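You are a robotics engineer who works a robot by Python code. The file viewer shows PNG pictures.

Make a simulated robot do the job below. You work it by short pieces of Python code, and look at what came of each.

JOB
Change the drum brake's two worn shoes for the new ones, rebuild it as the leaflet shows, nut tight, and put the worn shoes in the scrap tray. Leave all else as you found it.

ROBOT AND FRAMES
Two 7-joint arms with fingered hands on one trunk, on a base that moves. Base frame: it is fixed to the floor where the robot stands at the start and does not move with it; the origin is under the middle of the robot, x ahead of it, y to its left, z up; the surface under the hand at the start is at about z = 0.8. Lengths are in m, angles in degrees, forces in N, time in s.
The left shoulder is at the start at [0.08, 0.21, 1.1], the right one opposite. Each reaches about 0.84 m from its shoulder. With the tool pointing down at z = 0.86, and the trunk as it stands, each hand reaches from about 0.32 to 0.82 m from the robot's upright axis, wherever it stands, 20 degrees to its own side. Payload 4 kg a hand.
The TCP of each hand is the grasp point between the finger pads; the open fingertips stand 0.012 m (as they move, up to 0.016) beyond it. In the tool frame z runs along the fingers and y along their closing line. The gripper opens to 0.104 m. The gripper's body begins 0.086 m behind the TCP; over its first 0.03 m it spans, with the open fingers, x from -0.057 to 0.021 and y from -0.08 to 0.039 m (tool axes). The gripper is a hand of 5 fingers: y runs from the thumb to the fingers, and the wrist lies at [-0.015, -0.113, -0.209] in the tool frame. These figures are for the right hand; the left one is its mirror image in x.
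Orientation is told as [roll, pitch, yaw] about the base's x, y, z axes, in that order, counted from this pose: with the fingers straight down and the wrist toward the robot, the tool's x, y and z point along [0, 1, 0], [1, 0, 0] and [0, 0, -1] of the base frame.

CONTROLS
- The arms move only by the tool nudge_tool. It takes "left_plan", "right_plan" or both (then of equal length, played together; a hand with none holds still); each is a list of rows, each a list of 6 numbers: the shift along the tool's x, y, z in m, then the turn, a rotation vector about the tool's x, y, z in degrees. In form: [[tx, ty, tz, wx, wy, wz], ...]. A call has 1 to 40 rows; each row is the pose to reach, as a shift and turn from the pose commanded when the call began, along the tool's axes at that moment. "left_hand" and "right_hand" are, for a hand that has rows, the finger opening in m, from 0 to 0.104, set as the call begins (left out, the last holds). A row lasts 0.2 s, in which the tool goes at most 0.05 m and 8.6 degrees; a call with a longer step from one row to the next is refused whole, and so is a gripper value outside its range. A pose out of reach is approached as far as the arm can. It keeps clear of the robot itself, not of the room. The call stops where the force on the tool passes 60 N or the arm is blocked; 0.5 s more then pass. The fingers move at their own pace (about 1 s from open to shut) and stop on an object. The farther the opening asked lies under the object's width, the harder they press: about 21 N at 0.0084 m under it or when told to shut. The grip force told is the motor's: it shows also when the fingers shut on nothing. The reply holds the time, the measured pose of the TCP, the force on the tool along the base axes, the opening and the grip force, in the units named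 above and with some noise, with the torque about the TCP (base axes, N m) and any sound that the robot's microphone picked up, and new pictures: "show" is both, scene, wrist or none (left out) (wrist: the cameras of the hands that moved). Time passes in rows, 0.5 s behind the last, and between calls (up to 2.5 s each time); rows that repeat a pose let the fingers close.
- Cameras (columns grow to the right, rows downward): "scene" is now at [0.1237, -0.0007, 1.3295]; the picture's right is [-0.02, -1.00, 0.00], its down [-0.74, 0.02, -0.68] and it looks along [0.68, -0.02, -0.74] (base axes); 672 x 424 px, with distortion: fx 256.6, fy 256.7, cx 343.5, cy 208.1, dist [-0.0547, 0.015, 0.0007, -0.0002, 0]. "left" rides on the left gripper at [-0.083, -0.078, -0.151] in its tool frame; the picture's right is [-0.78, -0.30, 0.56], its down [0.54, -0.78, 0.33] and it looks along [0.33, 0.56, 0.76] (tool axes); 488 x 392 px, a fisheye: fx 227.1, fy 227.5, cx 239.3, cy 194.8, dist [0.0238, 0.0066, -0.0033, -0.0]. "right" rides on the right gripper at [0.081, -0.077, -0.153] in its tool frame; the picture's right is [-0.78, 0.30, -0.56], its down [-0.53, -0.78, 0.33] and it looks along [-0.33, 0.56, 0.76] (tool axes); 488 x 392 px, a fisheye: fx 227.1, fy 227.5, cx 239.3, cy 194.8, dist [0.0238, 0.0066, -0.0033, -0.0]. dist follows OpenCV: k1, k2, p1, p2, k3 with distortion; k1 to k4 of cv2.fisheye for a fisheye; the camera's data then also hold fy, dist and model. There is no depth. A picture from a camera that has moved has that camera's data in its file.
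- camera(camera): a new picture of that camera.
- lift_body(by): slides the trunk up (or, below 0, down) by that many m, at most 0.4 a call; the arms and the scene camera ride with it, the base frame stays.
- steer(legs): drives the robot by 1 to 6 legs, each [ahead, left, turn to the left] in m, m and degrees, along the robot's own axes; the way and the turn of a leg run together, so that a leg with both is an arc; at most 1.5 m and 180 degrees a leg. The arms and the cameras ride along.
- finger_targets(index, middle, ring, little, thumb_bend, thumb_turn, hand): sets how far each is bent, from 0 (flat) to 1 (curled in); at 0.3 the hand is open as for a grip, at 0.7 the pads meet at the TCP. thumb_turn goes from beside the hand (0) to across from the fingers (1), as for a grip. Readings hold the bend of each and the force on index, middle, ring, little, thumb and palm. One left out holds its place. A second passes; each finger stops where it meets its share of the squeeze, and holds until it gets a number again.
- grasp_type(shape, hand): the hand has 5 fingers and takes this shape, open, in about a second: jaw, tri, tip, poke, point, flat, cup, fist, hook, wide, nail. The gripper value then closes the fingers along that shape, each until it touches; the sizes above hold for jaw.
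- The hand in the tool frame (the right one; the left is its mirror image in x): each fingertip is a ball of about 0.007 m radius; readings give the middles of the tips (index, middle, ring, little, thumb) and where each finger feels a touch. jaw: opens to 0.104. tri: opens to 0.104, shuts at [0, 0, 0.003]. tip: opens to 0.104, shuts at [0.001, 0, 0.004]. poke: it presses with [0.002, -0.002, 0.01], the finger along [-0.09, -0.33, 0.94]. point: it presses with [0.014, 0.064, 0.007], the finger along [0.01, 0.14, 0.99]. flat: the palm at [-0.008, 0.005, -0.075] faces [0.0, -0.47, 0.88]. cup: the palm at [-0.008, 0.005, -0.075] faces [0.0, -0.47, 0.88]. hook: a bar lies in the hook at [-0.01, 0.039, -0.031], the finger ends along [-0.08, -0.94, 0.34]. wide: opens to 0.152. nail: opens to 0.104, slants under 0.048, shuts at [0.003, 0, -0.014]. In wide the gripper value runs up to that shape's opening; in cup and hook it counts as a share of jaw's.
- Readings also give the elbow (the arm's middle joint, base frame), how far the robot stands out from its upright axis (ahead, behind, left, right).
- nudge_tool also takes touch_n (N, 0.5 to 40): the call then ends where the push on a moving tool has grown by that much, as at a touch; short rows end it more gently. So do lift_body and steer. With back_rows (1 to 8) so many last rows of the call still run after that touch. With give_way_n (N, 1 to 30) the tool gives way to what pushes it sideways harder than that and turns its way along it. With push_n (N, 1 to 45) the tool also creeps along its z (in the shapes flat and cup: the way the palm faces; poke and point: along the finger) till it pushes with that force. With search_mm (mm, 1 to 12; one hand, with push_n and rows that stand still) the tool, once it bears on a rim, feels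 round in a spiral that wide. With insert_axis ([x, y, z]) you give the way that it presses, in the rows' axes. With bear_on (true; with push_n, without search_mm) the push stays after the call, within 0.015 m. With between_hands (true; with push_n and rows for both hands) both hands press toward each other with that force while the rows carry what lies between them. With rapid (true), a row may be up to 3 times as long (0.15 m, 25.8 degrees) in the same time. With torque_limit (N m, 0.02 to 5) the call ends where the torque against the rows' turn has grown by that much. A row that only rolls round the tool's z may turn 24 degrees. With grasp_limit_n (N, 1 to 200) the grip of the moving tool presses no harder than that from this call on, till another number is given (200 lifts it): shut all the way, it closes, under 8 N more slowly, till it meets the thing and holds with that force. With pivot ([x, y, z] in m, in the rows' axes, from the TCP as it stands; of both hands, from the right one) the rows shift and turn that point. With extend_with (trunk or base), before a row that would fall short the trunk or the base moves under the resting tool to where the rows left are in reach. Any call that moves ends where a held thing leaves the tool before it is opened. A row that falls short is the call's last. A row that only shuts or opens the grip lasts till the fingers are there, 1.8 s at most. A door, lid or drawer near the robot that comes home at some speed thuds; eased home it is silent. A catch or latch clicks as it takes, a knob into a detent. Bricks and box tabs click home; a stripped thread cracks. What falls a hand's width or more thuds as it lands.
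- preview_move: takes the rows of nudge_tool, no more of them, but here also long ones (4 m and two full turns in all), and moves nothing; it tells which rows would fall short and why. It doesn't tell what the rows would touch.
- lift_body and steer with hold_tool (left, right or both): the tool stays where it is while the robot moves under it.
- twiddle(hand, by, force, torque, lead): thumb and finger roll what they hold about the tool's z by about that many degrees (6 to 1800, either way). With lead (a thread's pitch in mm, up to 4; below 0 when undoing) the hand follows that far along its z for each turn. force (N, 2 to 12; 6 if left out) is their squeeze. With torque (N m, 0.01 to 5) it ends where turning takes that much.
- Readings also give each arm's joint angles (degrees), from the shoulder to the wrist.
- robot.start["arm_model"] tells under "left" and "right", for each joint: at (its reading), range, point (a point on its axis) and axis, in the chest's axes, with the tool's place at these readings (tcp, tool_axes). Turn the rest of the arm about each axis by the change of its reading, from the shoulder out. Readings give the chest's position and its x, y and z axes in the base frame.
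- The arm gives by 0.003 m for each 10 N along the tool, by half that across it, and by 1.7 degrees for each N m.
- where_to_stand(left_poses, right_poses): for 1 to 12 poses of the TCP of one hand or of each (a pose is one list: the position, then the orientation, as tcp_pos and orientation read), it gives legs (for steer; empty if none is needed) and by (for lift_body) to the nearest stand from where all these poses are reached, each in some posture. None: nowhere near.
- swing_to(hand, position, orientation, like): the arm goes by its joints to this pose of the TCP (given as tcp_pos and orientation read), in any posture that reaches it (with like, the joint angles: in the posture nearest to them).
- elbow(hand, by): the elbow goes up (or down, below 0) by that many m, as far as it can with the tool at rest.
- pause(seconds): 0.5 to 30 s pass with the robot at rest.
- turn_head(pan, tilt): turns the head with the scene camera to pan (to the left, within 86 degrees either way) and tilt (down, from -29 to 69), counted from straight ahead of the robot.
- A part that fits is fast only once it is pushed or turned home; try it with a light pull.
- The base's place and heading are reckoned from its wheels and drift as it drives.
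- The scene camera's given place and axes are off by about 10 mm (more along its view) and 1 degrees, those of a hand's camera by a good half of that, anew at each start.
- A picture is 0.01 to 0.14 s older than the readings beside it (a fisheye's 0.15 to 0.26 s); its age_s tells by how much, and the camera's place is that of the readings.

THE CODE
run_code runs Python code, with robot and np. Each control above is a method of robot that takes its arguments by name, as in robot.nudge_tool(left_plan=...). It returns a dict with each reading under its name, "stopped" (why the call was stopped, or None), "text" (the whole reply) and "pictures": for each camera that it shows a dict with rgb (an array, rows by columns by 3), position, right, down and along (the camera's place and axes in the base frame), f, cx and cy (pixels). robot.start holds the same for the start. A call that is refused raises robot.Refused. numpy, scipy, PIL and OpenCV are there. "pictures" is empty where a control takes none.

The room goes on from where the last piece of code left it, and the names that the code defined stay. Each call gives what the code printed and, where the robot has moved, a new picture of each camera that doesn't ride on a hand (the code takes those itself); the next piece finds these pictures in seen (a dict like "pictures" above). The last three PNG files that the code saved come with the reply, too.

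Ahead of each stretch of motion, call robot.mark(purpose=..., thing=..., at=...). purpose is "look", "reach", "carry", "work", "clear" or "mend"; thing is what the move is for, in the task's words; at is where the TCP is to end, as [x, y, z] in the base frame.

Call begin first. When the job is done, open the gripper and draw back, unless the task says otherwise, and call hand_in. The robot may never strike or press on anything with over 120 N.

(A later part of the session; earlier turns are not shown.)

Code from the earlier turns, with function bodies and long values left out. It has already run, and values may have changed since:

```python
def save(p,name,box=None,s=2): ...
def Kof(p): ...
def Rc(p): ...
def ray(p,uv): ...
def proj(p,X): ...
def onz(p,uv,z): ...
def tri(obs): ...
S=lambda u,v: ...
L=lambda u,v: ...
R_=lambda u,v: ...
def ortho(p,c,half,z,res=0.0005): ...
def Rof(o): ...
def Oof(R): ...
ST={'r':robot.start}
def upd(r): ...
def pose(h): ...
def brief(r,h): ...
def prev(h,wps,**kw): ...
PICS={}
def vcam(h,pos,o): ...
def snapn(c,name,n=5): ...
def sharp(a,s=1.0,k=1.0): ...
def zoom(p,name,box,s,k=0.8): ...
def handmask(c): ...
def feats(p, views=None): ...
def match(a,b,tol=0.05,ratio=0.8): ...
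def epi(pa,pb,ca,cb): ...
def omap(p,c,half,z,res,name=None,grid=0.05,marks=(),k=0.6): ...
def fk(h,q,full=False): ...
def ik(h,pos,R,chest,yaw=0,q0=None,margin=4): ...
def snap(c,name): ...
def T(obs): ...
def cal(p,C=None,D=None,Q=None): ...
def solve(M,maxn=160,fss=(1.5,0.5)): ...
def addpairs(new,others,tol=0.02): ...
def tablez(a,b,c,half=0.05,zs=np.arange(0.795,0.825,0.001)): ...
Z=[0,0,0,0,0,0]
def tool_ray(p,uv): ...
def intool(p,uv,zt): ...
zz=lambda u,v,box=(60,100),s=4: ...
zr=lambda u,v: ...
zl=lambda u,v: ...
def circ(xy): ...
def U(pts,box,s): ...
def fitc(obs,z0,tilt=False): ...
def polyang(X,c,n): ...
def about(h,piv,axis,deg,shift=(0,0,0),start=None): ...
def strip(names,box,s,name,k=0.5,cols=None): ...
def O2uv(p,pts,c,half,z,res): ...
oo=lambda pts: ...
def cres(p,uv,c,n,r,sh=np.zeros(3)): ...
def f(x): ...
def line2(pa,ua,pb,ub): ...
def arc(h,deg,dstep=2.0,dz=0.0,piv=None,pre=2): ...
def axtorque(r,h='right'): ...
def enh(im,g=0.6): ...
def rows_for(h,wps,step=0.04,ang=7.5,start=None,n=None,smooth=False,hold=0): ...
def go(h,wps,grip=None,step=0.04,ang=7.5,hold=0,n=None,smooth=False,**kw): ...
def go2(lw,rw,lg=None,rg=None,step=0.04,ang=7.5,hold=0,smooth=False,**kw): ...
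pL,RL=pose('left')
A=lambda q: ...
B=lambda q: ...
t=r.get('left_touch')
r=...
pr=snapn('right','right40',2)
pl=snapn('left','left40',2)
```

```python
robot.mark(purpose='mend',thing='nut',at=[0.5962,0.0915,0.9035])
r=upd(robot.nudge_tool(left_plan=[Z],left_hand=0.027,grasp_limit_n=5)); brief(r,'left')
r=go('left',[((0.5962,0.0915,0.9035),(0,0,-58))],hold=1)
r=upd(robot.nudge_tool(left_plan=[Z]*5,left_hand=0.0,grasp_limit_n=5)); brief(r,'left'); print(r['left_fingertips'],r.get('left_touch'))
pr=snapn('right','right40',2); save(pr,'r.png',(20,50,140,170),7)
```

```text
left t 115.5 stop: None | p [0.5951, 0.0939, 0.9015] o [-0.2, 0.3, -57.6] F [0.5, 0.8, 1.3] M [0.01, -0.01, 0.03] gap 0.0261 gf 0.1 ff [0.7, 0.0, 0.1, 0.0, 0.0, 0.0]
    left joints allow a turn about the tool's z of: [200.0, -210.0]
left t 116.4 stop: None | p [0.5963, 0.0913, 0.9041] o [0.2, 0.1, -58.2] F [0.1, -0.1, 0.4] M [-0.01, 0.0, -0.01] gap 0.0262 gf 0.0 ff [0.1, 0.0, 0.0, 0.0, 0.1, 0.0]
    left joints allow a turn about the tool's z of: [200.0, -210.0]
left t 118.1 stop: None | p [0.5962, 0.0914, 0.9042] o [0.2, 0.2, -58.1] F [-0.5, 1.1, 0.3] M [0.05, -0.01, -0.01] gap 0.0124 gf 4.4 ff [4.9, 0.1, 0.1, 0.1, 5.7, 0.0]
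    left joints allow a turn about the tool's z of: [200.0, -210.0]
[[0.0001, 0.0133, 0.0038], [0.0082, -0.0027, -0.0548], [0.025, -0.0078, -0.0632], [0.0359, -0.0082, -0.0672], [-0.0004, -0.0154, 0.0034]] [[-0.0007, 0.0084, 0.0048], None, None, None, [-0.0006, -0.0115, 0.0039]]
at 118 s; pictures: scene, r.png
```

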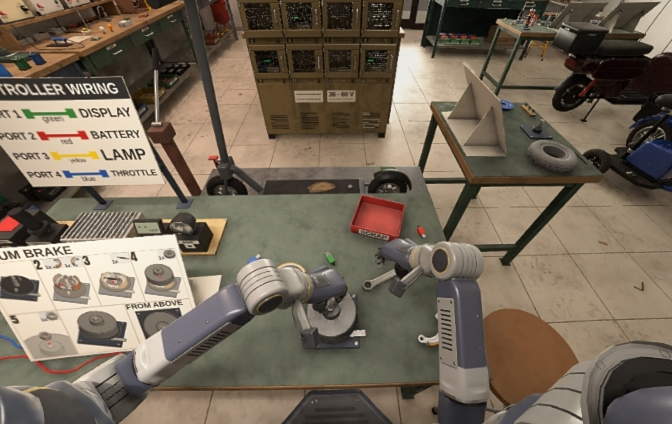

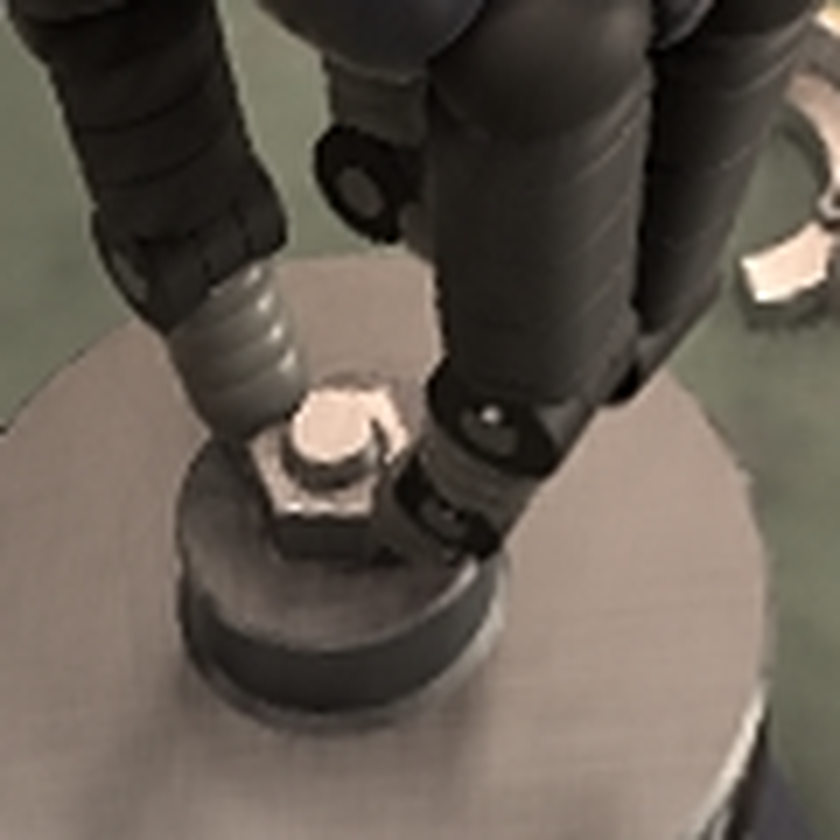

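```python
robot.mark(purpose='work',thing='nut (unscrew)',at=[0.5957,0.092,0.915])
r=upd(robot.nudge_tool(left_plan=[[0,-0.001,0.001,0,0,0]])); brief(r,'left')
r=upd(robot.twiddle(hand='left',by=-720,lead=-1.25,force=5)); brief(r,'left'); print(r['left_fingertips'],r.get('left_touch'))
pr=snapn('right','right41',2); pl=snapn('left','left41',2); save(pr,'r.png',(20,50,140,170),7); save(pl,'l.png',(180,140,340,300),5)
```

```text
left t 118.8 stop: None | p [0.5956, 0.0908, 0.9031] o [0.2, 0.1, -58.1] F [0.0, -1.0, 1.1] M [0.01, 0.01, -0.04] gap 0.0124 gf 4.6 ff [5.4, 0.0, 0.0, 0.1, 5.2, 0.0]
    left joints allow a turn about the tool's z of: [200.0, -210.0]
left t 165.4 stop: the grip shut on nothing | p [0.5947, 0.0902, 0.9113] o [-0.3, 0.7, -10.0] F [0.5, 0.5, 0.2] M [-0.01, 0.02, 0.05] gap 0.0034 gf 5.4 ff [3.9, 0.0, 0.0, 0.0, 4.3, 0.0]
    fingers rolled: -445.0 / strokes: 5 / stopped: the grip shut on nothing
[[-0.0009, 0.0103, 0.0042], [0.0086, -0.0026, -0.0574], [0.025, -0.0053, -0.0644], [0.0358, -0.0052, -0.0688], [0.0001, -0.0066, 0.0029]] [[0.0031, 0.0104, 0.0107], None, None, None, [0.0035, -0.0083, 0.0101]]
at 165 s; pictures: scene, r.png, l.png
```

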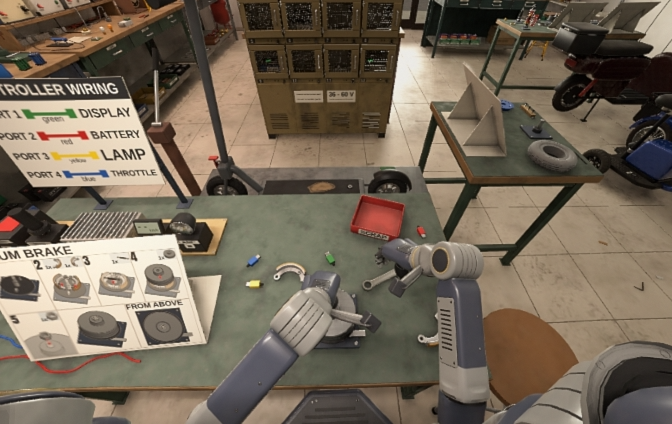

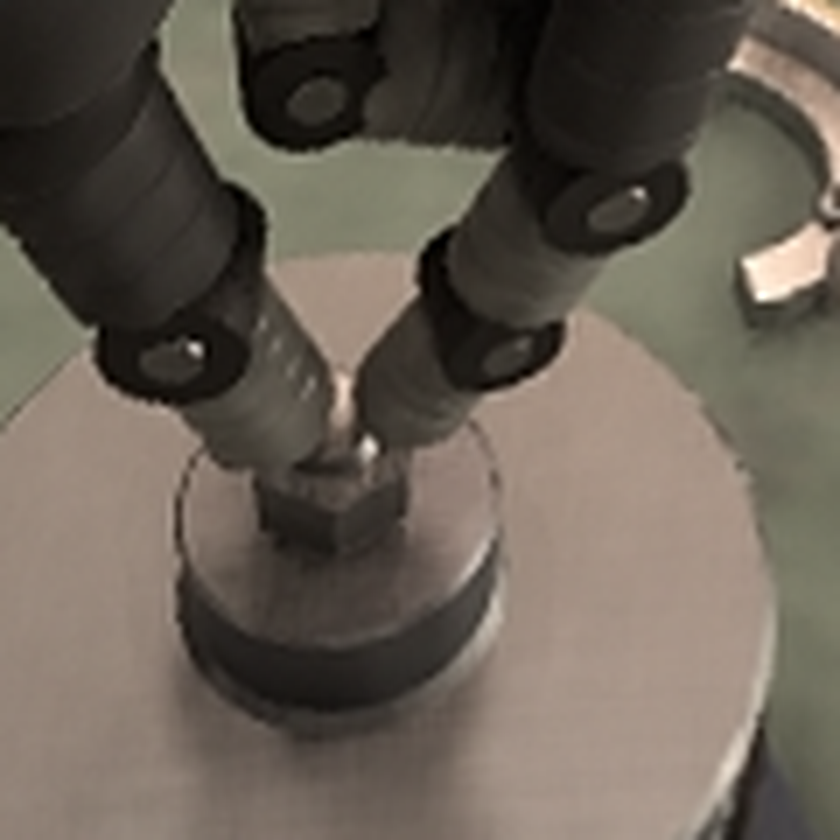

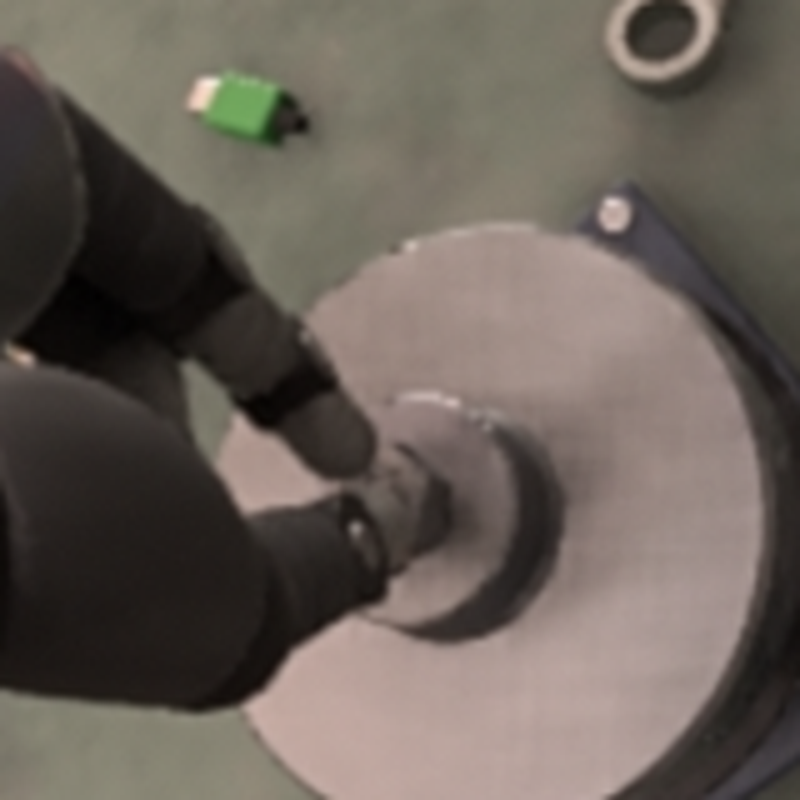

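```python
print(ST['r']['left_joint angles'],ST['r']['left_elbow'])
for y in (-150,-130,50):
    rows=[[0,0,0,0,0,float(a)] for a in np.linspace(0,-(y+10),8)[1:]]
    print(y,robot.preview_move(left_plan=rows)['text'][:300])
ch=np.array(ST['r']['chest position']); q=ST['r']['left_joint angles']
for y in range(-10,-161,-30):
    q,e,el=ik('left',(0.596,0.091,0.905),(0,0,y),ch,q0=q); print(y,round(e,4),np.round(q),np.round(el,2))
q=ST['r']['left_joint angles']
for y in range(20,81,30):
    q,e,el=ik('left',(0.596,0.091,0.905),(0,0,y),ch,q0=q); print(y,round(e,4),np.round(q),np.round(el,2))
```

```text
[-71.6, -0.5, 22.1, 117.1, -21.9, -87.1, 34.9] [0.3187, 0.325, 0.9721]
-150 every row is in reach
left fingertips at the last pose, as now bent (base frame): [[0.585, 0.087, 0.909], [0.601, 0.086, 0.969], [0.611, 0.072, 0.976], [0.618, 0.063, 0.981], [0.6, 0.095, 0.909]]
-130 every row is in reach
left fingertips at the last pose, as now bent (base frame): [[0.587, 0.084, 0.909], [0.602, 0.089, 0.969], [0.617, 0.079, 0.976], [0.626, 0.073, 0.981], [0.598, 0.096, 0.909]]
50 every row is in reach
left fingertips at the last pose, as now bent (base frame): [[0.601, 0.098, 0.908], [0.586, 0.094, 0.969], [0.572, 0.104, 0.977], [0.563, 0.11, 0.982], [0.589, 0.086, 0.909]]
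-10 0.0 [-72.  -2.  22. 116. -22. -85.  36.] [0.32 0.33 0.97]
-40 0.0 [-66.  -4.  30. 118.   4. -77.  -3.] [0.31 0.34 0.97]
-70 0.0 [-60.   4.  38. 111.  25. -89. -44.] [0.32 0.29 0.97]
-100 0.0 [ -52.   17.   39.  100.   28. -108.  -76.] [0.37 0.24 0.98]
-130 0.0 [   0.   26.  -29.   87.   53. -111.  -84.] [0.45 0.32 0.99]
-160 0.0001 [   6.   43.  -56.   75.   72. -111. -101.] [0.52 0.34 1.04]
20 0.0 [ -75.    8.   19.  107.  -39. -101.   63.] [0.33 0.28 0.97]
50 0.0 [ -88.   22.   39.   95.  -54. -111.   82.] [0.32 0.21 0.99]
80 0.0001 [ -94.   42.   63.   82.  -74. -110.   99.] [0.3  0.11 1.04]
at 165 s; pictures: scene
```

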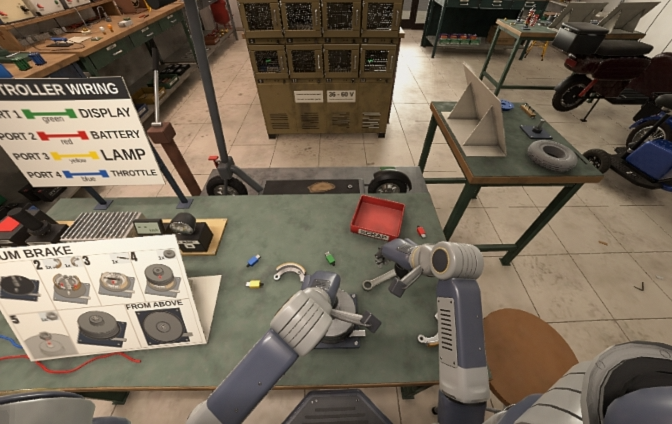

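```python
NUTL=np.array([0.5955,0.0912])
def roll(h,deg,st=20): 
    n=int(np.ceil(abs(deg)/st)); return [[0,0,0,0,0,float(-deg*(k+1)/n)] for k in range(n)]   # deg>0: anticlockwise from above
r=upd(robot.nudge_tool(left_plan=[Z]*3+roll('left',-110),left_hand=0.03)); brief(r,'left'); print(r['left_elbow'],r['left_joint angles'])
pr=snapn('right','right42',3); pl=snapn('left','left42',3); save(pr,'r.png',(20,50,140,170),7); save(pl,'l.png',(180,140,340,300),6)
omap(pl,(0.595,0.091),0.03,0.902,0.00008,'o.png',grid=0.005)
```

```text
left t 168.9 stop: None | p [0.5949, 0.0892, 0.9122] o [-0.2, -0.5, -120.0] F [-0.2, -0.1, -0.8] M [0.0, 0.0, -0.01] gap 0.0301 gf 0.1 ff [0.0, 0.0, 0.0, 0.1, 0.0, 0.0]
    left joints allow a turn about the tool's z of: [0.0, -160.0]
[0.4132, 0.2697, 0.9859] [-24.2, 20.6, 4.8, 93.1, 39.3, -115.2, -83.4]
at 169 s; pictures: scene, r.png, l.png, o.png
```

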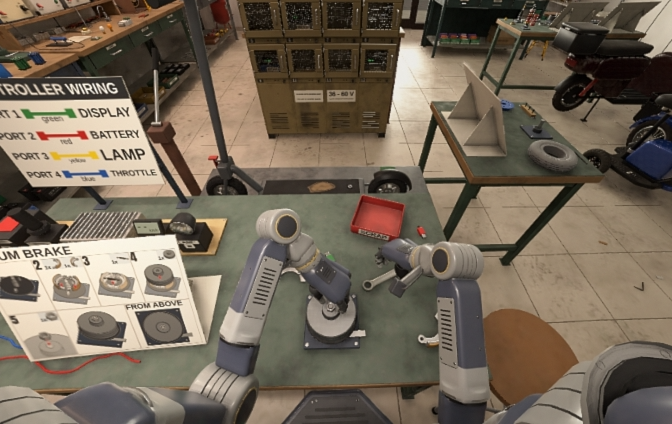

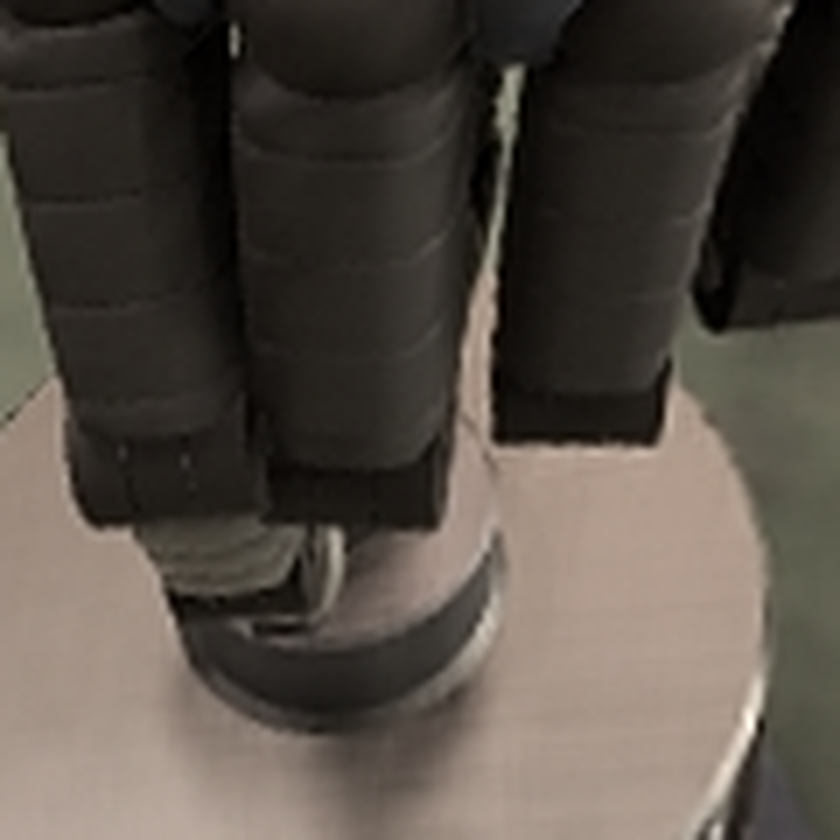

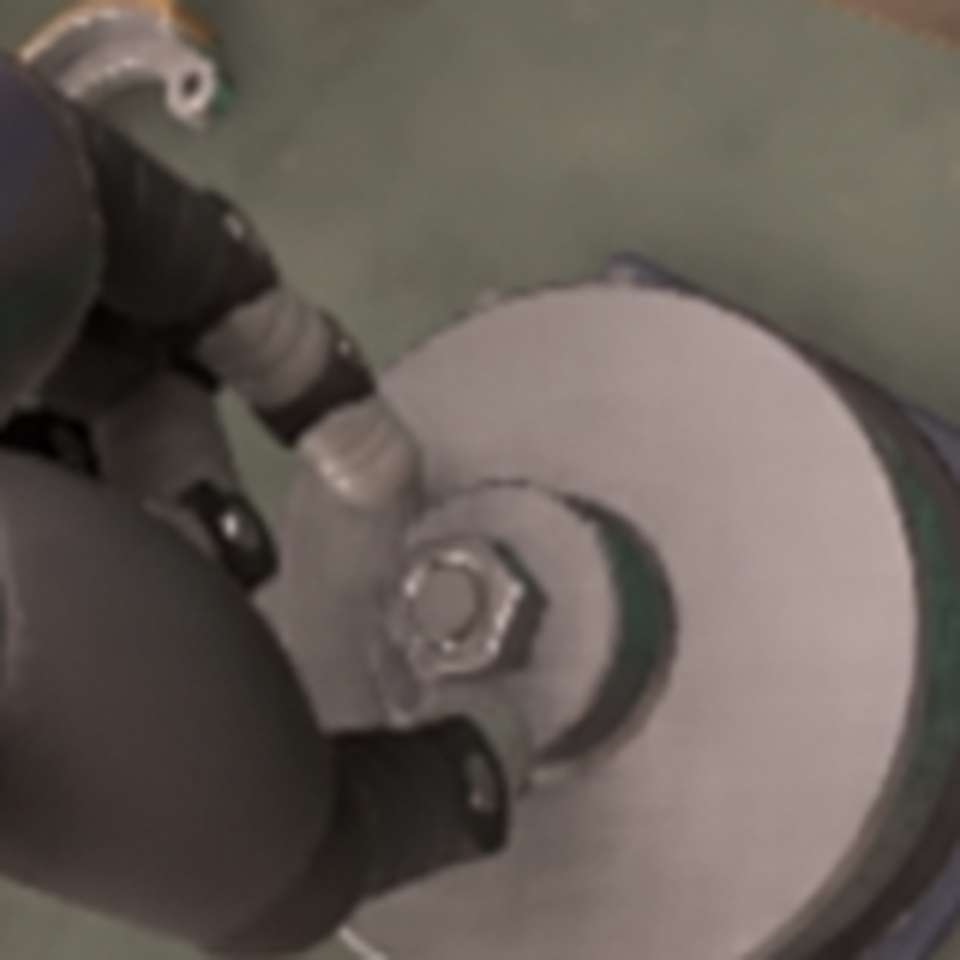

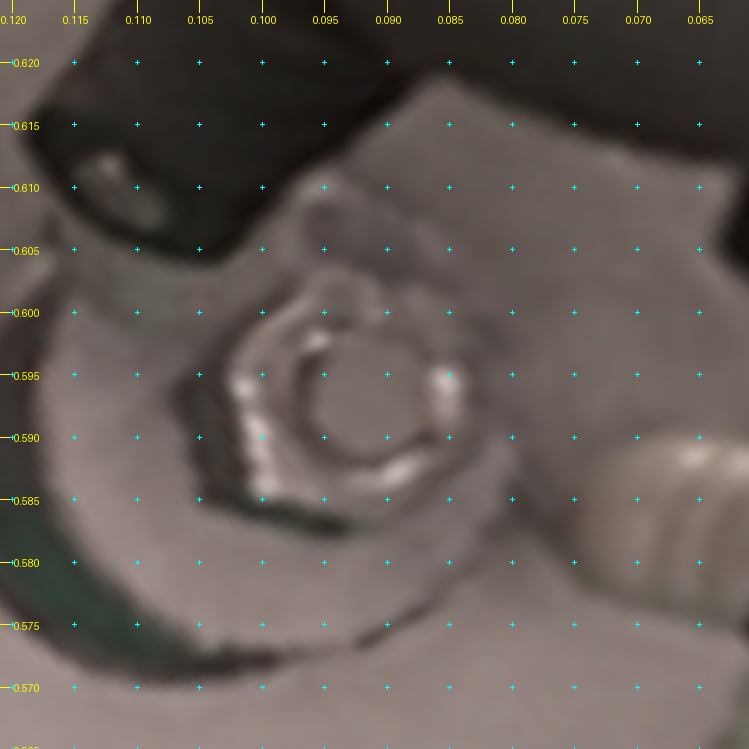

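```python
pR,RR=pose('right')
r=go2([((0.5948,0.0912,0.9033),(0,0,-113))],[(pR+[0,-0.06,0.0],(0,0,36))],step=0.015,hold=1)
def stroke(deg=120,dz=0.0,gf=5,back=True,show=True):
    r=upd(robot.nudge_tool(left_plan=[Z]*4+roll('left',deg),left_hand=0.008,grasp_limit_n=gf))
    print('turn',r['stopped'],r['left_tcp_pos'],r['left_orientation'][2],'F',r['left_force'],'Mz',r['left_moment'][2],'ff',r['left_finger forces'][0],r['left_finger forces'][4],'tips',r['left_fingertips'][0][1],r['left_fingertips'][4][1],[t for t in (r.get('left_touch') or []) if t],[l for l in r['text'].split('\n') if 'sound' in l or 'heard' in l])
    if r['stopped'] or not back: return r
    rows=[[0,0,0,0,0,0],[0,0,-dz,0,0,0]]+[[0,0,-dz]+x[3:] for x in roll('left',-deg)]
    r2=upd(robot.nudge_tool(left_plan=rows,left_hand=0.029)); 
    if r2['stopped']: print(r2['stopped'])
    return r2
for k in range(3):
    r=stroke(dz=0.0003)
    if r['stopped']: break
print(r['time_s'],r['left_tcp_pos'],r['left_finger_gap'])
pr=snapn('right','right43',3); pl=snapn('left','left43',3); save(pr,'r.png',(20,30,180,170),6); save(pl,'l.png',(200,180,320,300),8)
```

```text
left t 170.9 stop: None | p [0.5962, 0.0929, 0.9031] o [-0.3, 0.0, -113.0] F [0.6, 0.6, 0.3] M [0.01, 0.01, 0.02] gap 0.0301 gf 0.2 ff [0.1, 0.0, 0.0, 0.0, 0.1, 0.0]
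    left joints allow a turn about the tool's z of: [10.0, -150.0] / right joints allow a turn about the tool's z of: [250.0, -40.0]
right t 170.9 stop: None | p [0.6718, -0.1212, 0.9063] o [0.1, -0.1, 35.9] F [0.2, -0.5, 0.0] M [-0.02, 0.0, 0.02] gap 0.0499 gf 0.0 ff [0.0, 0.0, 0.0, 0.0, 0.0, 0.0]
    left joints allow a turn about the tool's z of: [10.0, -150.0] / right joints allow a turn about the tool's z of: [250.0, -40.0]
turn None [0.594, 0.0938, 0.9048] 7.1 F [0.6, -2.3, -0.5] Mz -0.01 ff 4.0 3.2 tips 0.016 -0.0149 [[0.0002, 0.0113, 0.0026], [-0.0016, -0.0081, 0.0025]] []
turn None [0.5941, 0.0908, 0.9035] 7.2 F [-1.2, -2.6, 0.2] Mz 0.01 ff 3.8 5.2 tips 0.0155 -0.0146 [[-0.0003, 0.0116, 0.0036], [-0.0018, -0.0096, 0.0033]] []
turn None [0.5954, 0.0923, 0.9043] 7.1 F [0.0, -2.9, 2.4] Mz -0.03 ff 5.6 5.0 tips 0.0131 -0.0154 [[-0.0008, 0.0095, 0.0051], [-0.0016, -0.0106, 0.0025]] []
189.1 [0.5944, 0.0929, 0.906] 0.0292
at 189 s; pictures: scene, r.png, l.png
```

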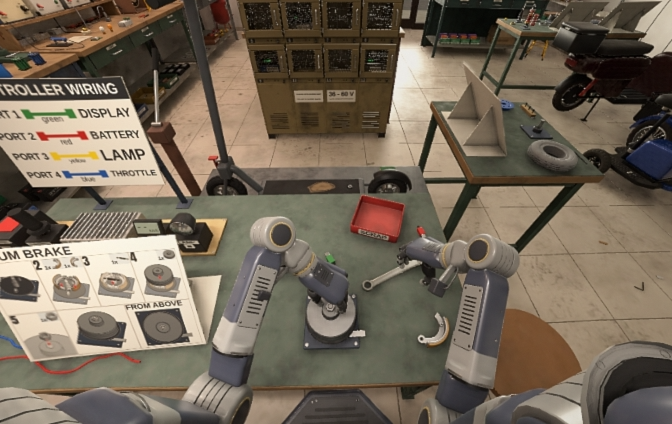

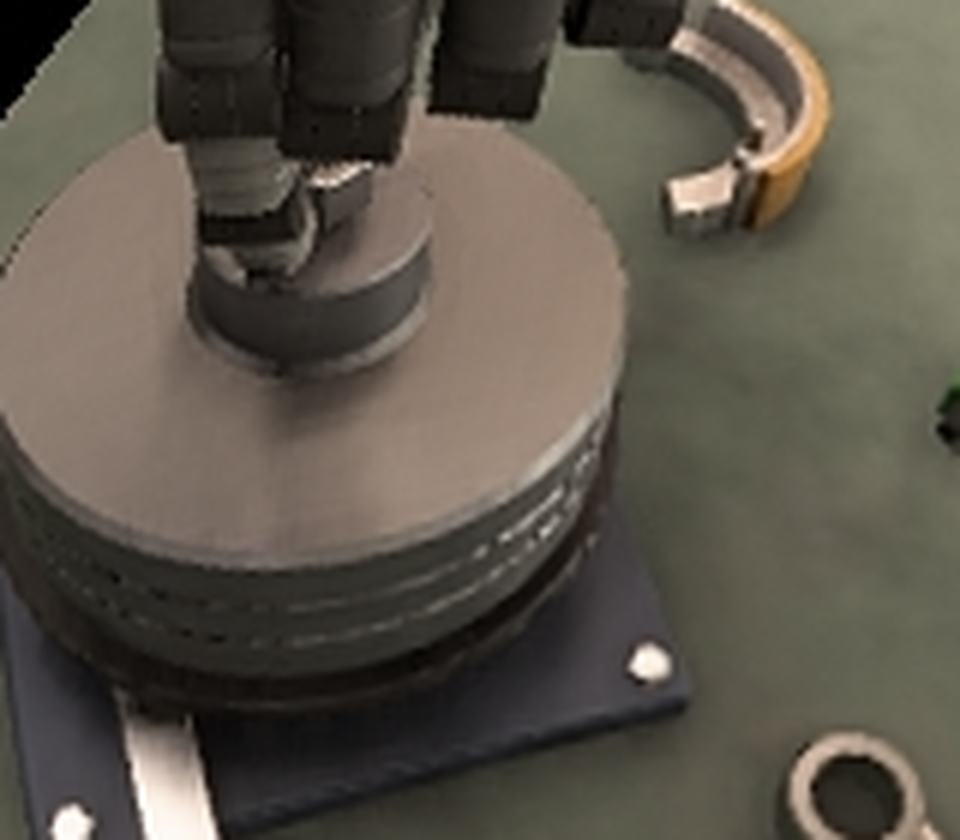

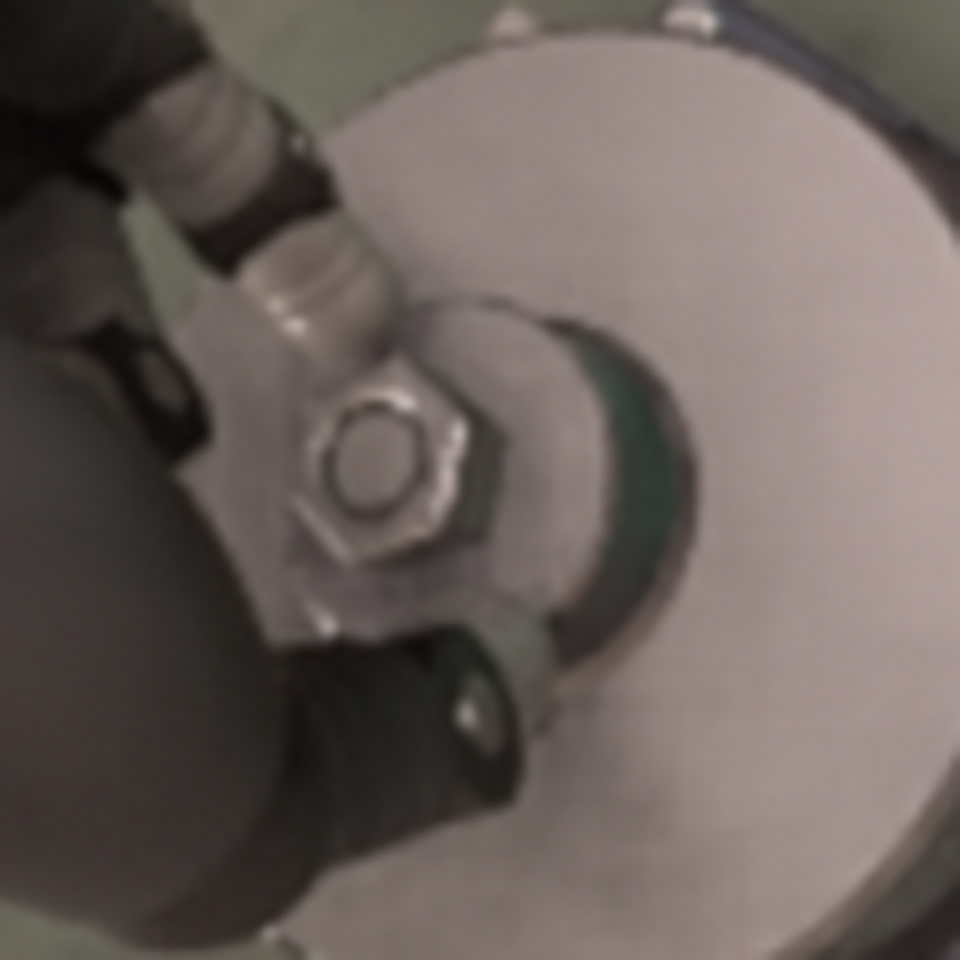

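```python
pL,RL=pose('left'); sft=list(RL.T@np.array([0,-0.0012,0]))
def stroke(deg=120,dz=0.0,gf=5,back=True,sft=(0,0,0)):
    sft=[float(v) for v in sft]
    r=upd(robot.nudge_tool(left_plan=[sft+[0,0,0]]*4+[sft+x[3:] for x in roll('left',deg)],left_hand=0.008,grasp_limit_n=gf))
    print('turn',r['stopped'],r['left_tcp_pos'],r['left_orientation'][2],'F',r['left_force'],'Mz',r['left_moment'][2],'ff',r['left_finger forces'][0],r['left_finger forces'][4],'tips',r['left_fingertips'][0][1],r['left_fingertips'][4][1],[t for t in (r.get('left_touch') or []) if t],[l for l in r['text'].split('\n') if 'sound' in l or 'heard' in l])
    ST['n']=ST.get('n',0)+1; snap('right','rs%d'%ST['n']); snap('left','ls%d'%ST['n'])
    if r['stopped'] or not back: return r
    rows=[[0,0,0,0,0,0],[0,0,-dz,0,0,0]]+[[0,0,-dz]+x[3:] for x in roll('left',-deg)]
    r2=upd(robot.nudge_tool(left_plan=rows,left_hand=0.029)); 
    if r2['stopped']: print(r2['stopped'])
    return r2
for k in range(6):
    r=stroke(dz=0.0004,sft=sft if k==0 else (0,0,0))
    if r['stopped']: break
print(r['time_s'],r['left_tcp_pos'],r['left_finger_gap'])
strip(['rs%d'%k for k in range(1,ST['n']+1)],(40,30,110,90),7,'r.png',cols=3)
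pl=snapn('left','left44',3); save(pl,'l.png',(200,180,320,300),7)
```

```text
turn None [0.5945, 0.0911, 0.9062] 7.4 F [2.7, -3.4, -0.1] Mz -0.02 ff 7.3 3.9 tips 0.0135 -0.0159 [[-0.0011, 0.0084, 0.0054], [-0.0012, -0.0103, 0.0023]] []
turn None [0.5949, 0.091, 0.906] 7.4 F [4.0, -2.1, -0.4] Mz 0.0 ff 6.4 3.4 tips 0.0141 -0.0159 [[0.0, 0.01, 0.0049], [-0.0008, -0.0099, 0.0029]] []
turn None [0.5947, 0.0902, 0.9052] 6.9 F [0.6, 1.1, 1.2] Mz 0.0 ff 4.3 4.0 tips 0.0145 -0.0164 [[0.0005, 0.0089, 0.003], [-0.0012, -0.0101, 0.0017]] []
turn None [0.5946, 0.0899, 0.9064] 7.1 F [1.1, -3.5, 1.3] Mz -0.02 ff 5.9 4.5 tips 0.014 -0.0148 [[0.0002, 0.0097, 0.0044], [-0.0008, -0.0094, 0.0035]] []
turn None [0.5934, 0.0916, 0.9062] 7.3 F [0.8, -2.3, 0.3] Mz -0.03 ff 5.2 4.2 tips 0.015 -0.0158 [[-0.0001, 0.0108, 0.0038], [-0.0012, -0.0086, 0.0025]] []
turn None [0.594, 0.0911, 0.9072] 7.1 F [0.7, -2.0, -0.1] Mz -0.03 ff 4.4 3.9 tips 0.0143 -0.0165 [[-0.0001, 0.0099, 0.0038], [-0.0012, -0.0105, 0.0029]] []
225.0 [0.594, 0.0916, 0.9073] 0.0303
at 225 s; pictures: scene, r.png, l.png
```

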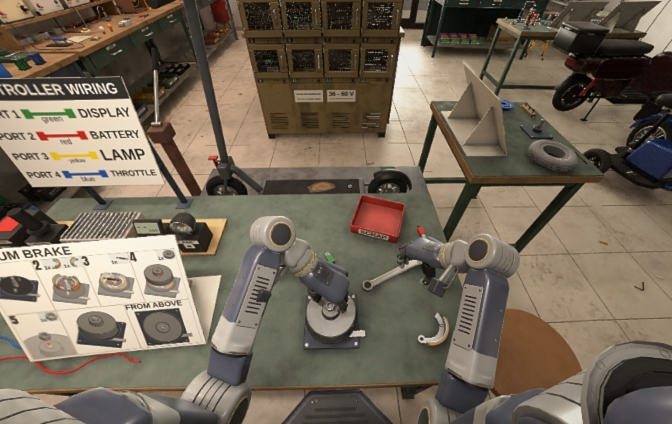

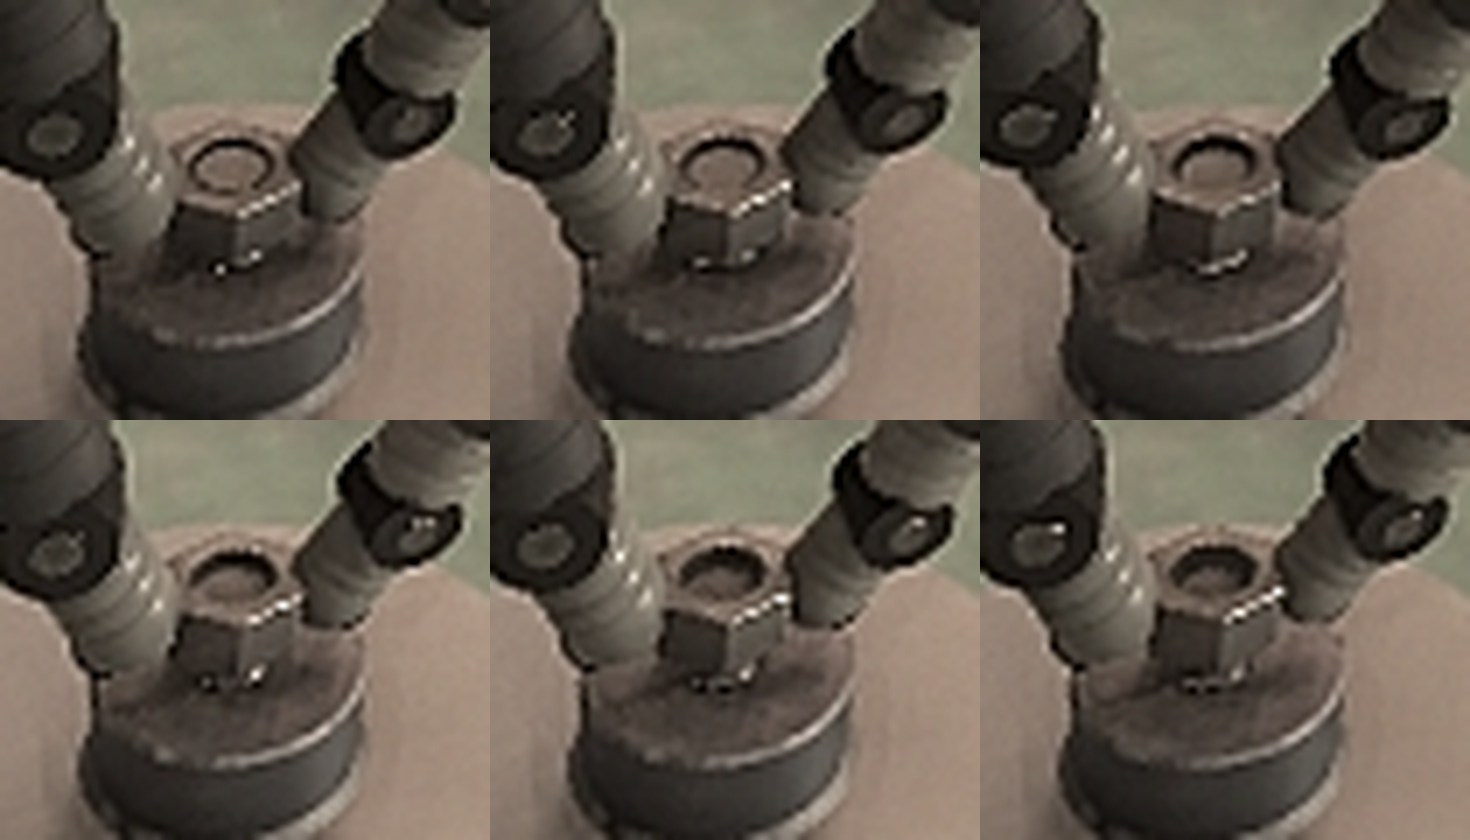

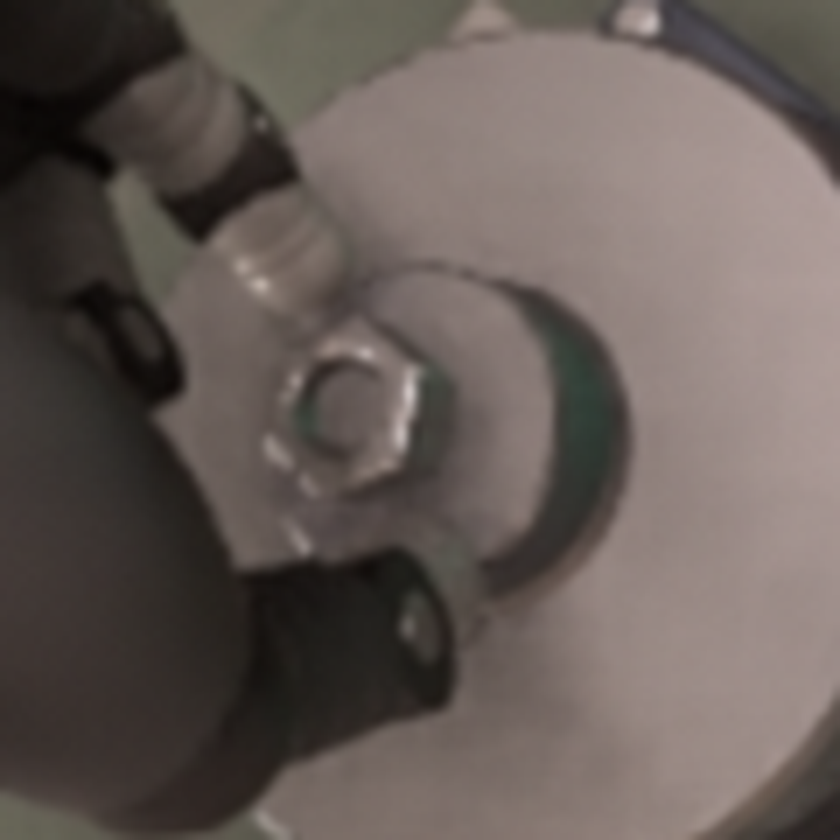

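```python
def stroke_pull(deg=120,dz=0.0005,sft=(0,0,0),pull=0.0025):
    sft=[float(v) for v in sft]; rl=[sft+x[3:] for x in roll('left',deg)]; up=[sft[0],sft[1],sft[2]-pull]+rl[-1][3:]
    r=upd(robot.nudge_tool(left_plan=[sft+[0,0,0]]*4+rl+[up]*3,left_hand=0.008,grasp_limit_n=6))
    print('turn',r['stopped'],r['left_tcp_pos'],'F',r.get('left_mean force'),'ff',r['left_finger forces'][0],r['left_finger forces'][4],[t for t in (r.get('left_touch') or []) if t],[l for l in r['text'].split('\n') if 'sound' in l or 'heard' in l])
    ST['n']+=1; snap('right','rs%d'%ST['n']); snap('left','ls%d'%ST['n'])
    return r
def backstroke(deg=120,dz=0.0):
    rows=[[0,0,-dz,0,0,0]]*2+[[0,0,-dz]+x[3:] for x in roll('left',-deg)]
    return upd(robot.nudge_tool(left_plan=rows,left_hand=0.029))
pL,RL=pose('left'); n0=ST['n']+1
r=stroke(dz=0.0005,sft=RL.T@np.array([0.0004,-0.0005,0])); r=stroke(dz=0.0005)
r=stroke_pull()
strip(['rs%d'%k for k in range(n0-1,ST['n']+1)],(40,25,110,85),7,'r.png',cols=3)
```

```text
turn None [0.5937, 0.091, 0.9077] 7.1 F [-0.1, -1.1, 1.7] Mz 0.01 ff 4.1 4.3 tips 0.0143 -0.0143 [[0.0002, 0.0097, 0.0028], [-0.0015, -0.0094, 0.003]] []
turn None [0.5939, 0.0906, 0.9076] 7.0 F [-0.3, -1.2, 3.0] Mz 0.02 ff 4.0 4.4 tips 0.0153 -0.0148 [[-0.0006, 0.0096, 0.0038], [0.0001, -0.0087, 0.0027]] []
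turn None [0.5947, 0.0917, 0.9114] F [0.64, -0.35, -0.36] ff 6.2 6.0 [[-0.0009, 0.009, 0.0036], [-0.0007, -0.0104, 0.0034]] []
at 241 s; pictures: scene, r.png
```

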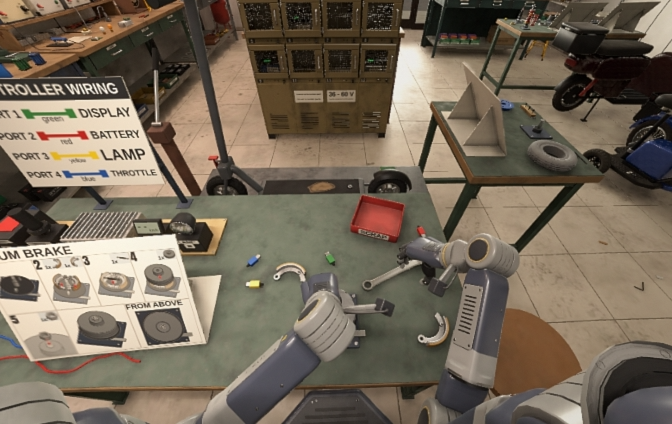

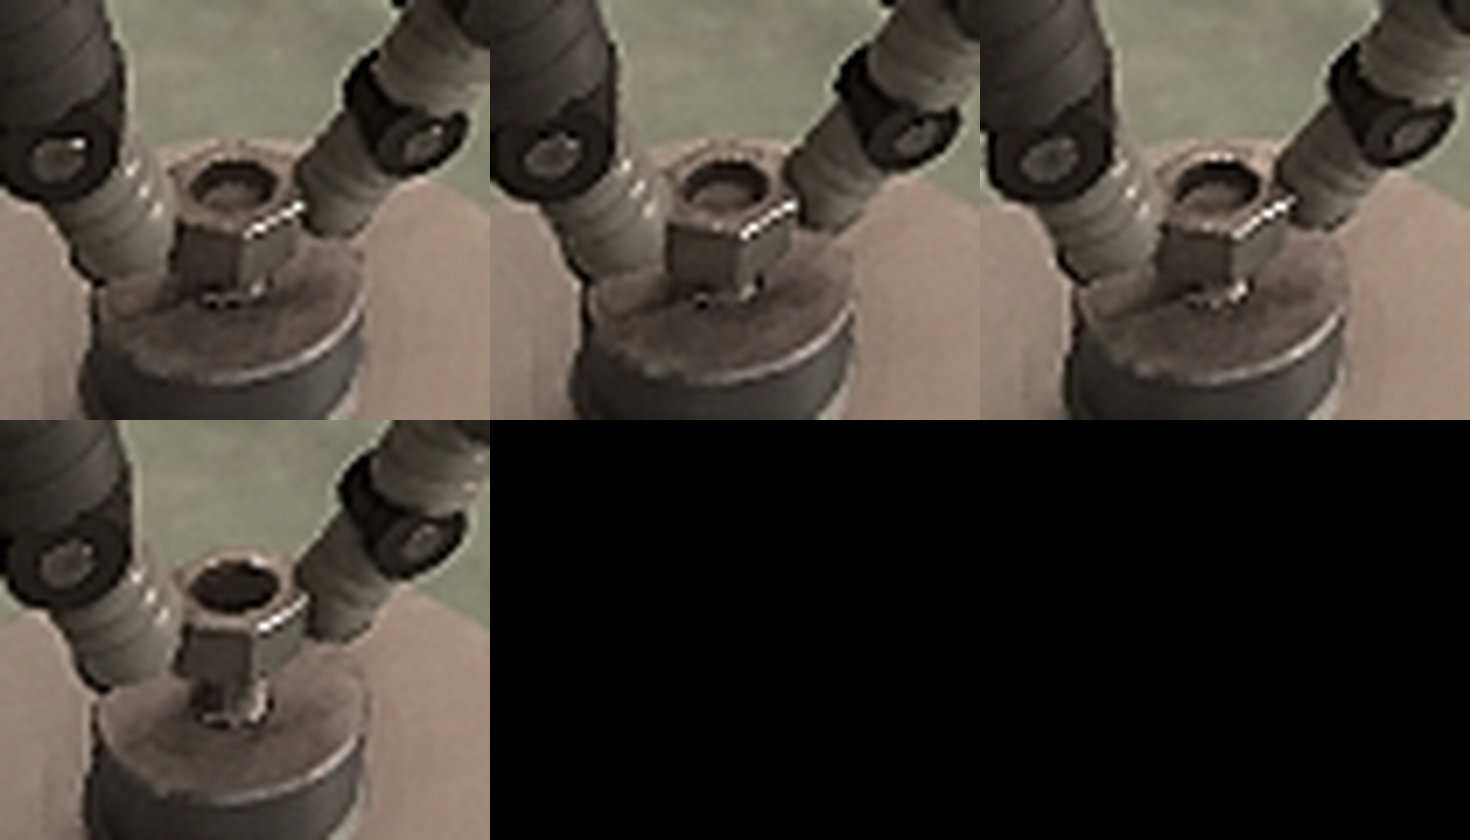

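```python
pL,RL=pose('left')
robot.mark(purpose='carry',thing='nut',at=[0.63,0.235,0.814])
r=go('left',[(pL+[0,0,0.016],RL)],step=0.008)
r=go('left',[((0.605,0.15,0.93),(0,0,-15)),((0.628,0.225,0.89),(0,0,-35)),((0.63,0.235,0.825),(0,0,-40))],step=0.03,smooth=True); print(r.get('left_touch'))
r=go('left',[((0.63,0.235,0.808),(0,0,-40))],step=0.003,touch_n=2); print(r.get('left_touch'))
NUT_TCP=pose('left')
robot.mark(purpose='clear',thing='nut',at=[0.63,0.235,0.86])
r=upd(robot.nudge_tool(left_plan=[[0,0,-0.0008,0,0,0]]*2,left_hand=0.032,grasp_limit_n=200)); brief(r,'left')
pl=snapn('left','left45',2); save(pl,'l.png',(180,140,340,300),5)
X=onz(cal(PICS['right12']),U([(0,191),(150,131),(330,222),(402,370),(345,530),(150,620),(0,573)],(40,100),4),0.868); print(circ(X))
dl=U([(713,285),(760,195),(850,175),(935,225),(945,270),(900,335),(800,362),(735,340)],(0,0),2.5)
print(fitc([(PICS['right12'],U([(0,191),(150,131),(402,370),(345,530),(150,620),(0,573)],(40,100),4)),(PICS['left12'],dl)],0.868))
```

```text
left t 242.1 stop: None | p [0.5947, 0.091, 0.9265] o [-0.1, 0.2, 7.1] F [-0.3, 0.1, 0.0] M [0.02, -0.02, 0.0] gap 0.0144 gf 5.9 ff [6.0, 0.1, 0.1, 0.0, 6.1, 0.1]
    left joints allow a turn about the tool's z of: [270.0, -20.0]
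left t 245.0 stop: None | p [0.6283, 0.2383, 0.8249] o [0.1, 0.2, -39.9] F [0.4, -0.7, -0.2] M [-0.02, -0.02, 0.01] gap 0.0126 gf 6.2 ff [5.9, 0.1, 0.0, 0.1, 5.9, 0.0]
    left joints allow a turn about the tool's z of: [70.0, -120.0]
[[-0.0003, 0.0097, 0.0039], None, None, None, [0.0002, -0.01, 0.0032]]
left t 246.7 stop: stopped in row 6 (left hand): the force on the tool changed by as much as was asked; the commanded pose now lies on the row's line, as far along as the tool got | p [0.6312, 0.2346, 0.8135] o [0.0, 0.2, -39.9] F [0.3, 0.0, -0.6] M [0.01, 0.02, 0.02] gap 0.0128 gf 5.7 ff [6.0, 0.1, 0.1, 0.0, 5.8, 0.0]
    left joints allow a turn about the tool's z of: [80.0, -130.0] / stopped in row 6 (left hand): the force on the tool changed by as much as was asked; the commanded pose now lies on the row's line, as far along as the tool got
[[0.0003, 0.0083, 0.0059], None, None, None, [-0.0001, -0.0109, 0.0028]]
left t 248.3 stop: None | p [0.6325, 0.2341, 0.814] o [0.1, 0.2, -39.9] F [-0.9, -0.1, 0.7] M [-0.01, 0.02, 0.0] gap 0.0324 gf 0.0 ff [0.1, 0.0, 0.0, 0.1, 0.0, 0.1]
    left joints allow a turn about the tool's z of: [80.0, -130.0]
(array([0.5941, 0.0913]), np.float64(0.05960801510968765), np.float64(0.0012396639107660045))
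(array([0.5959, 0.091 , 0.87  , 0.0601]), 1.68)
at 248 s; pictures: scene, l.png
```

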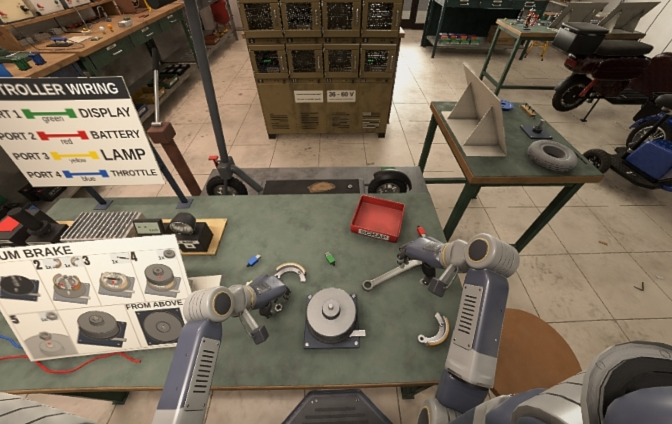

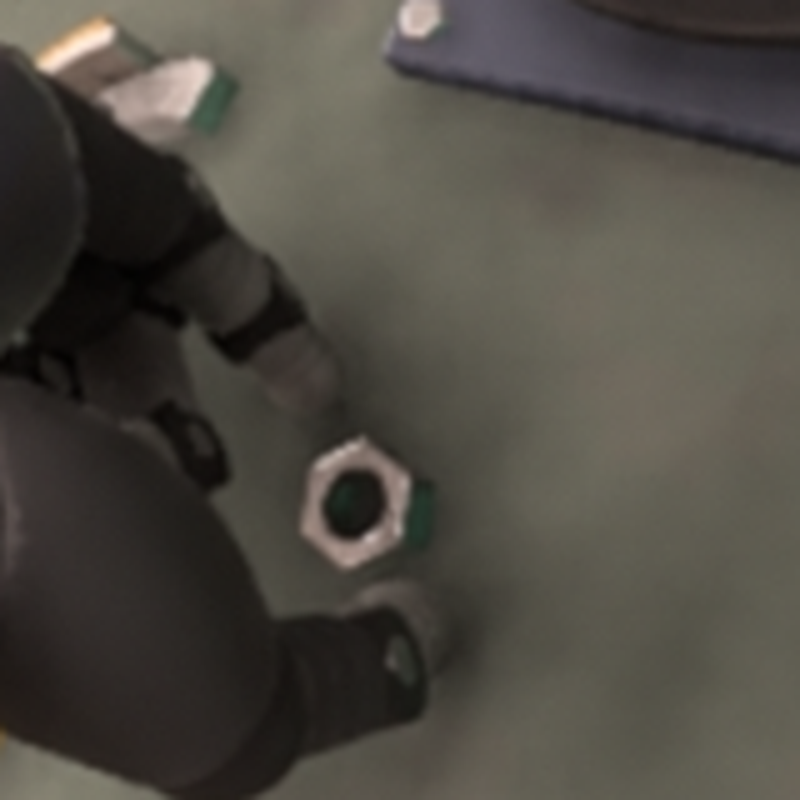

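```python
robot.mark(purpose='reach',thing='drum',at=[0.5945,0.091,0.885])
r=go('left',[((0.63,0.23,0.87),(0,0,-40)),((0.615,0.18,0.925),(0,0,-40))],step=0.035)
r=upd(robot.grasp_type(shape='tri',hand='left')); print(r['left_fingertips'])
r=go('left',[((0.5945,0.091,0.925),(0,0,-40)),((0.5945,0.091,0.90),(0,0,-40))],grip=0.06,step=0.025,hold=1); print(r['left_fingertips'])
pL,RL=pose('left')
r=go('left',[((0.5945,0.091,0.8845),(0,0,-40))],step=0.005,touch_n=4,hold=1)
r=upd(robot.nudge_tool(left_plan=[Z]*8,left_hand=0.0)); brief(r,'left'); print(r['left_fingertips'],r.get('left_touch'))
pr=snapn('right','right46',2); pl=snapn('left','left46',2); save(pr,'r.png',(0,10,180,170),5); save(pl,'l.png',(160,120,360,320),4)
```

```text
left t 249.6 stop: None | p [0.614, 0.1812, 0.928] o [-0.2, -0.2, -40.3] F [-0.7, 0.1, -0.2] M [-0.01, 0.01, -0.02] gap 0.0324 gf 0.0 ff [0.0, 0.1, 0.1, 0.0, 0.1, 0.0]
    left joints allow a turn about the tool's z of: [50.0, -80.0]
[[-0.0081, 0.0575, 0.0026], [0.0097, 0.0522, 0.0037], [0.0249, -0.0064, -0.0548], [0.0359, -0.0084, -0.0623], [-0.0001, -0.0581, 0.0029]]
left t 252.1 stop: None | p [0.5929, 0.0886, 0.8985] o [0.2, -0.2, -39.7] F [-0.1, 0.9, 0.2] M [0.03, 0.03, 0.03] gap 0.059 gf 0.1 ff [0.0, 0.0, 0.0, 0.1, 0.1, 0.0]
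    left joints allow a turn about the tool's z of: [220.0, -80.0]
[[-0.0075, 0.0369, 0.0039], [0.0094, 0.037, 0.004], [0.0249, -0.0064, -0.0548], [0.0359, -0.0084, -0.0623], [0.0006, -0.0369, 0.0024]]
left t 253.3 stop: None | p [0.5957, 0.0917, 0.8845] o [0.0, 0.0, -40.3] F [0.1, -0.3, 0.0] M [0.0, -0.02, 0.03] gap 0.0594 gf 0.1 ff [0.0, 0.0, 0.1, 0.0, 0.1, 0.1]
    left joints allow a turn about the tool's z of: [220.0, -80.0]
left t 256.3 stop: None | p [0.5962, 0.0916, 0.8846] o [0.2, -0.2, -40.4] F [1.8, -1.6, 0.9] M [0.0, 0.01, 0.01] gap 0.0323 gf 20.6 ff [10.6, 9.6, 0.0, 0.1, 19.1, 0.1]
    left joints allow a turn about the tool's z of: [220.0, -80.0]
[[-0.0085, 0.0246, 0.0046], [0.0085, 0.0228, 0.0039], [0.0249, -0.0049, -0.0641], [0.0374, -0.0055, -0.0716], [0.0006, -0.0245, 0.003]] [[-0.0083, 0.0202, 0.0031], [0.0075, 0.0197, 0.0039], None, None, [0.0002, -0.0198, 0.003]]
at 256 s; pictures: scene, r.png, l.png
```

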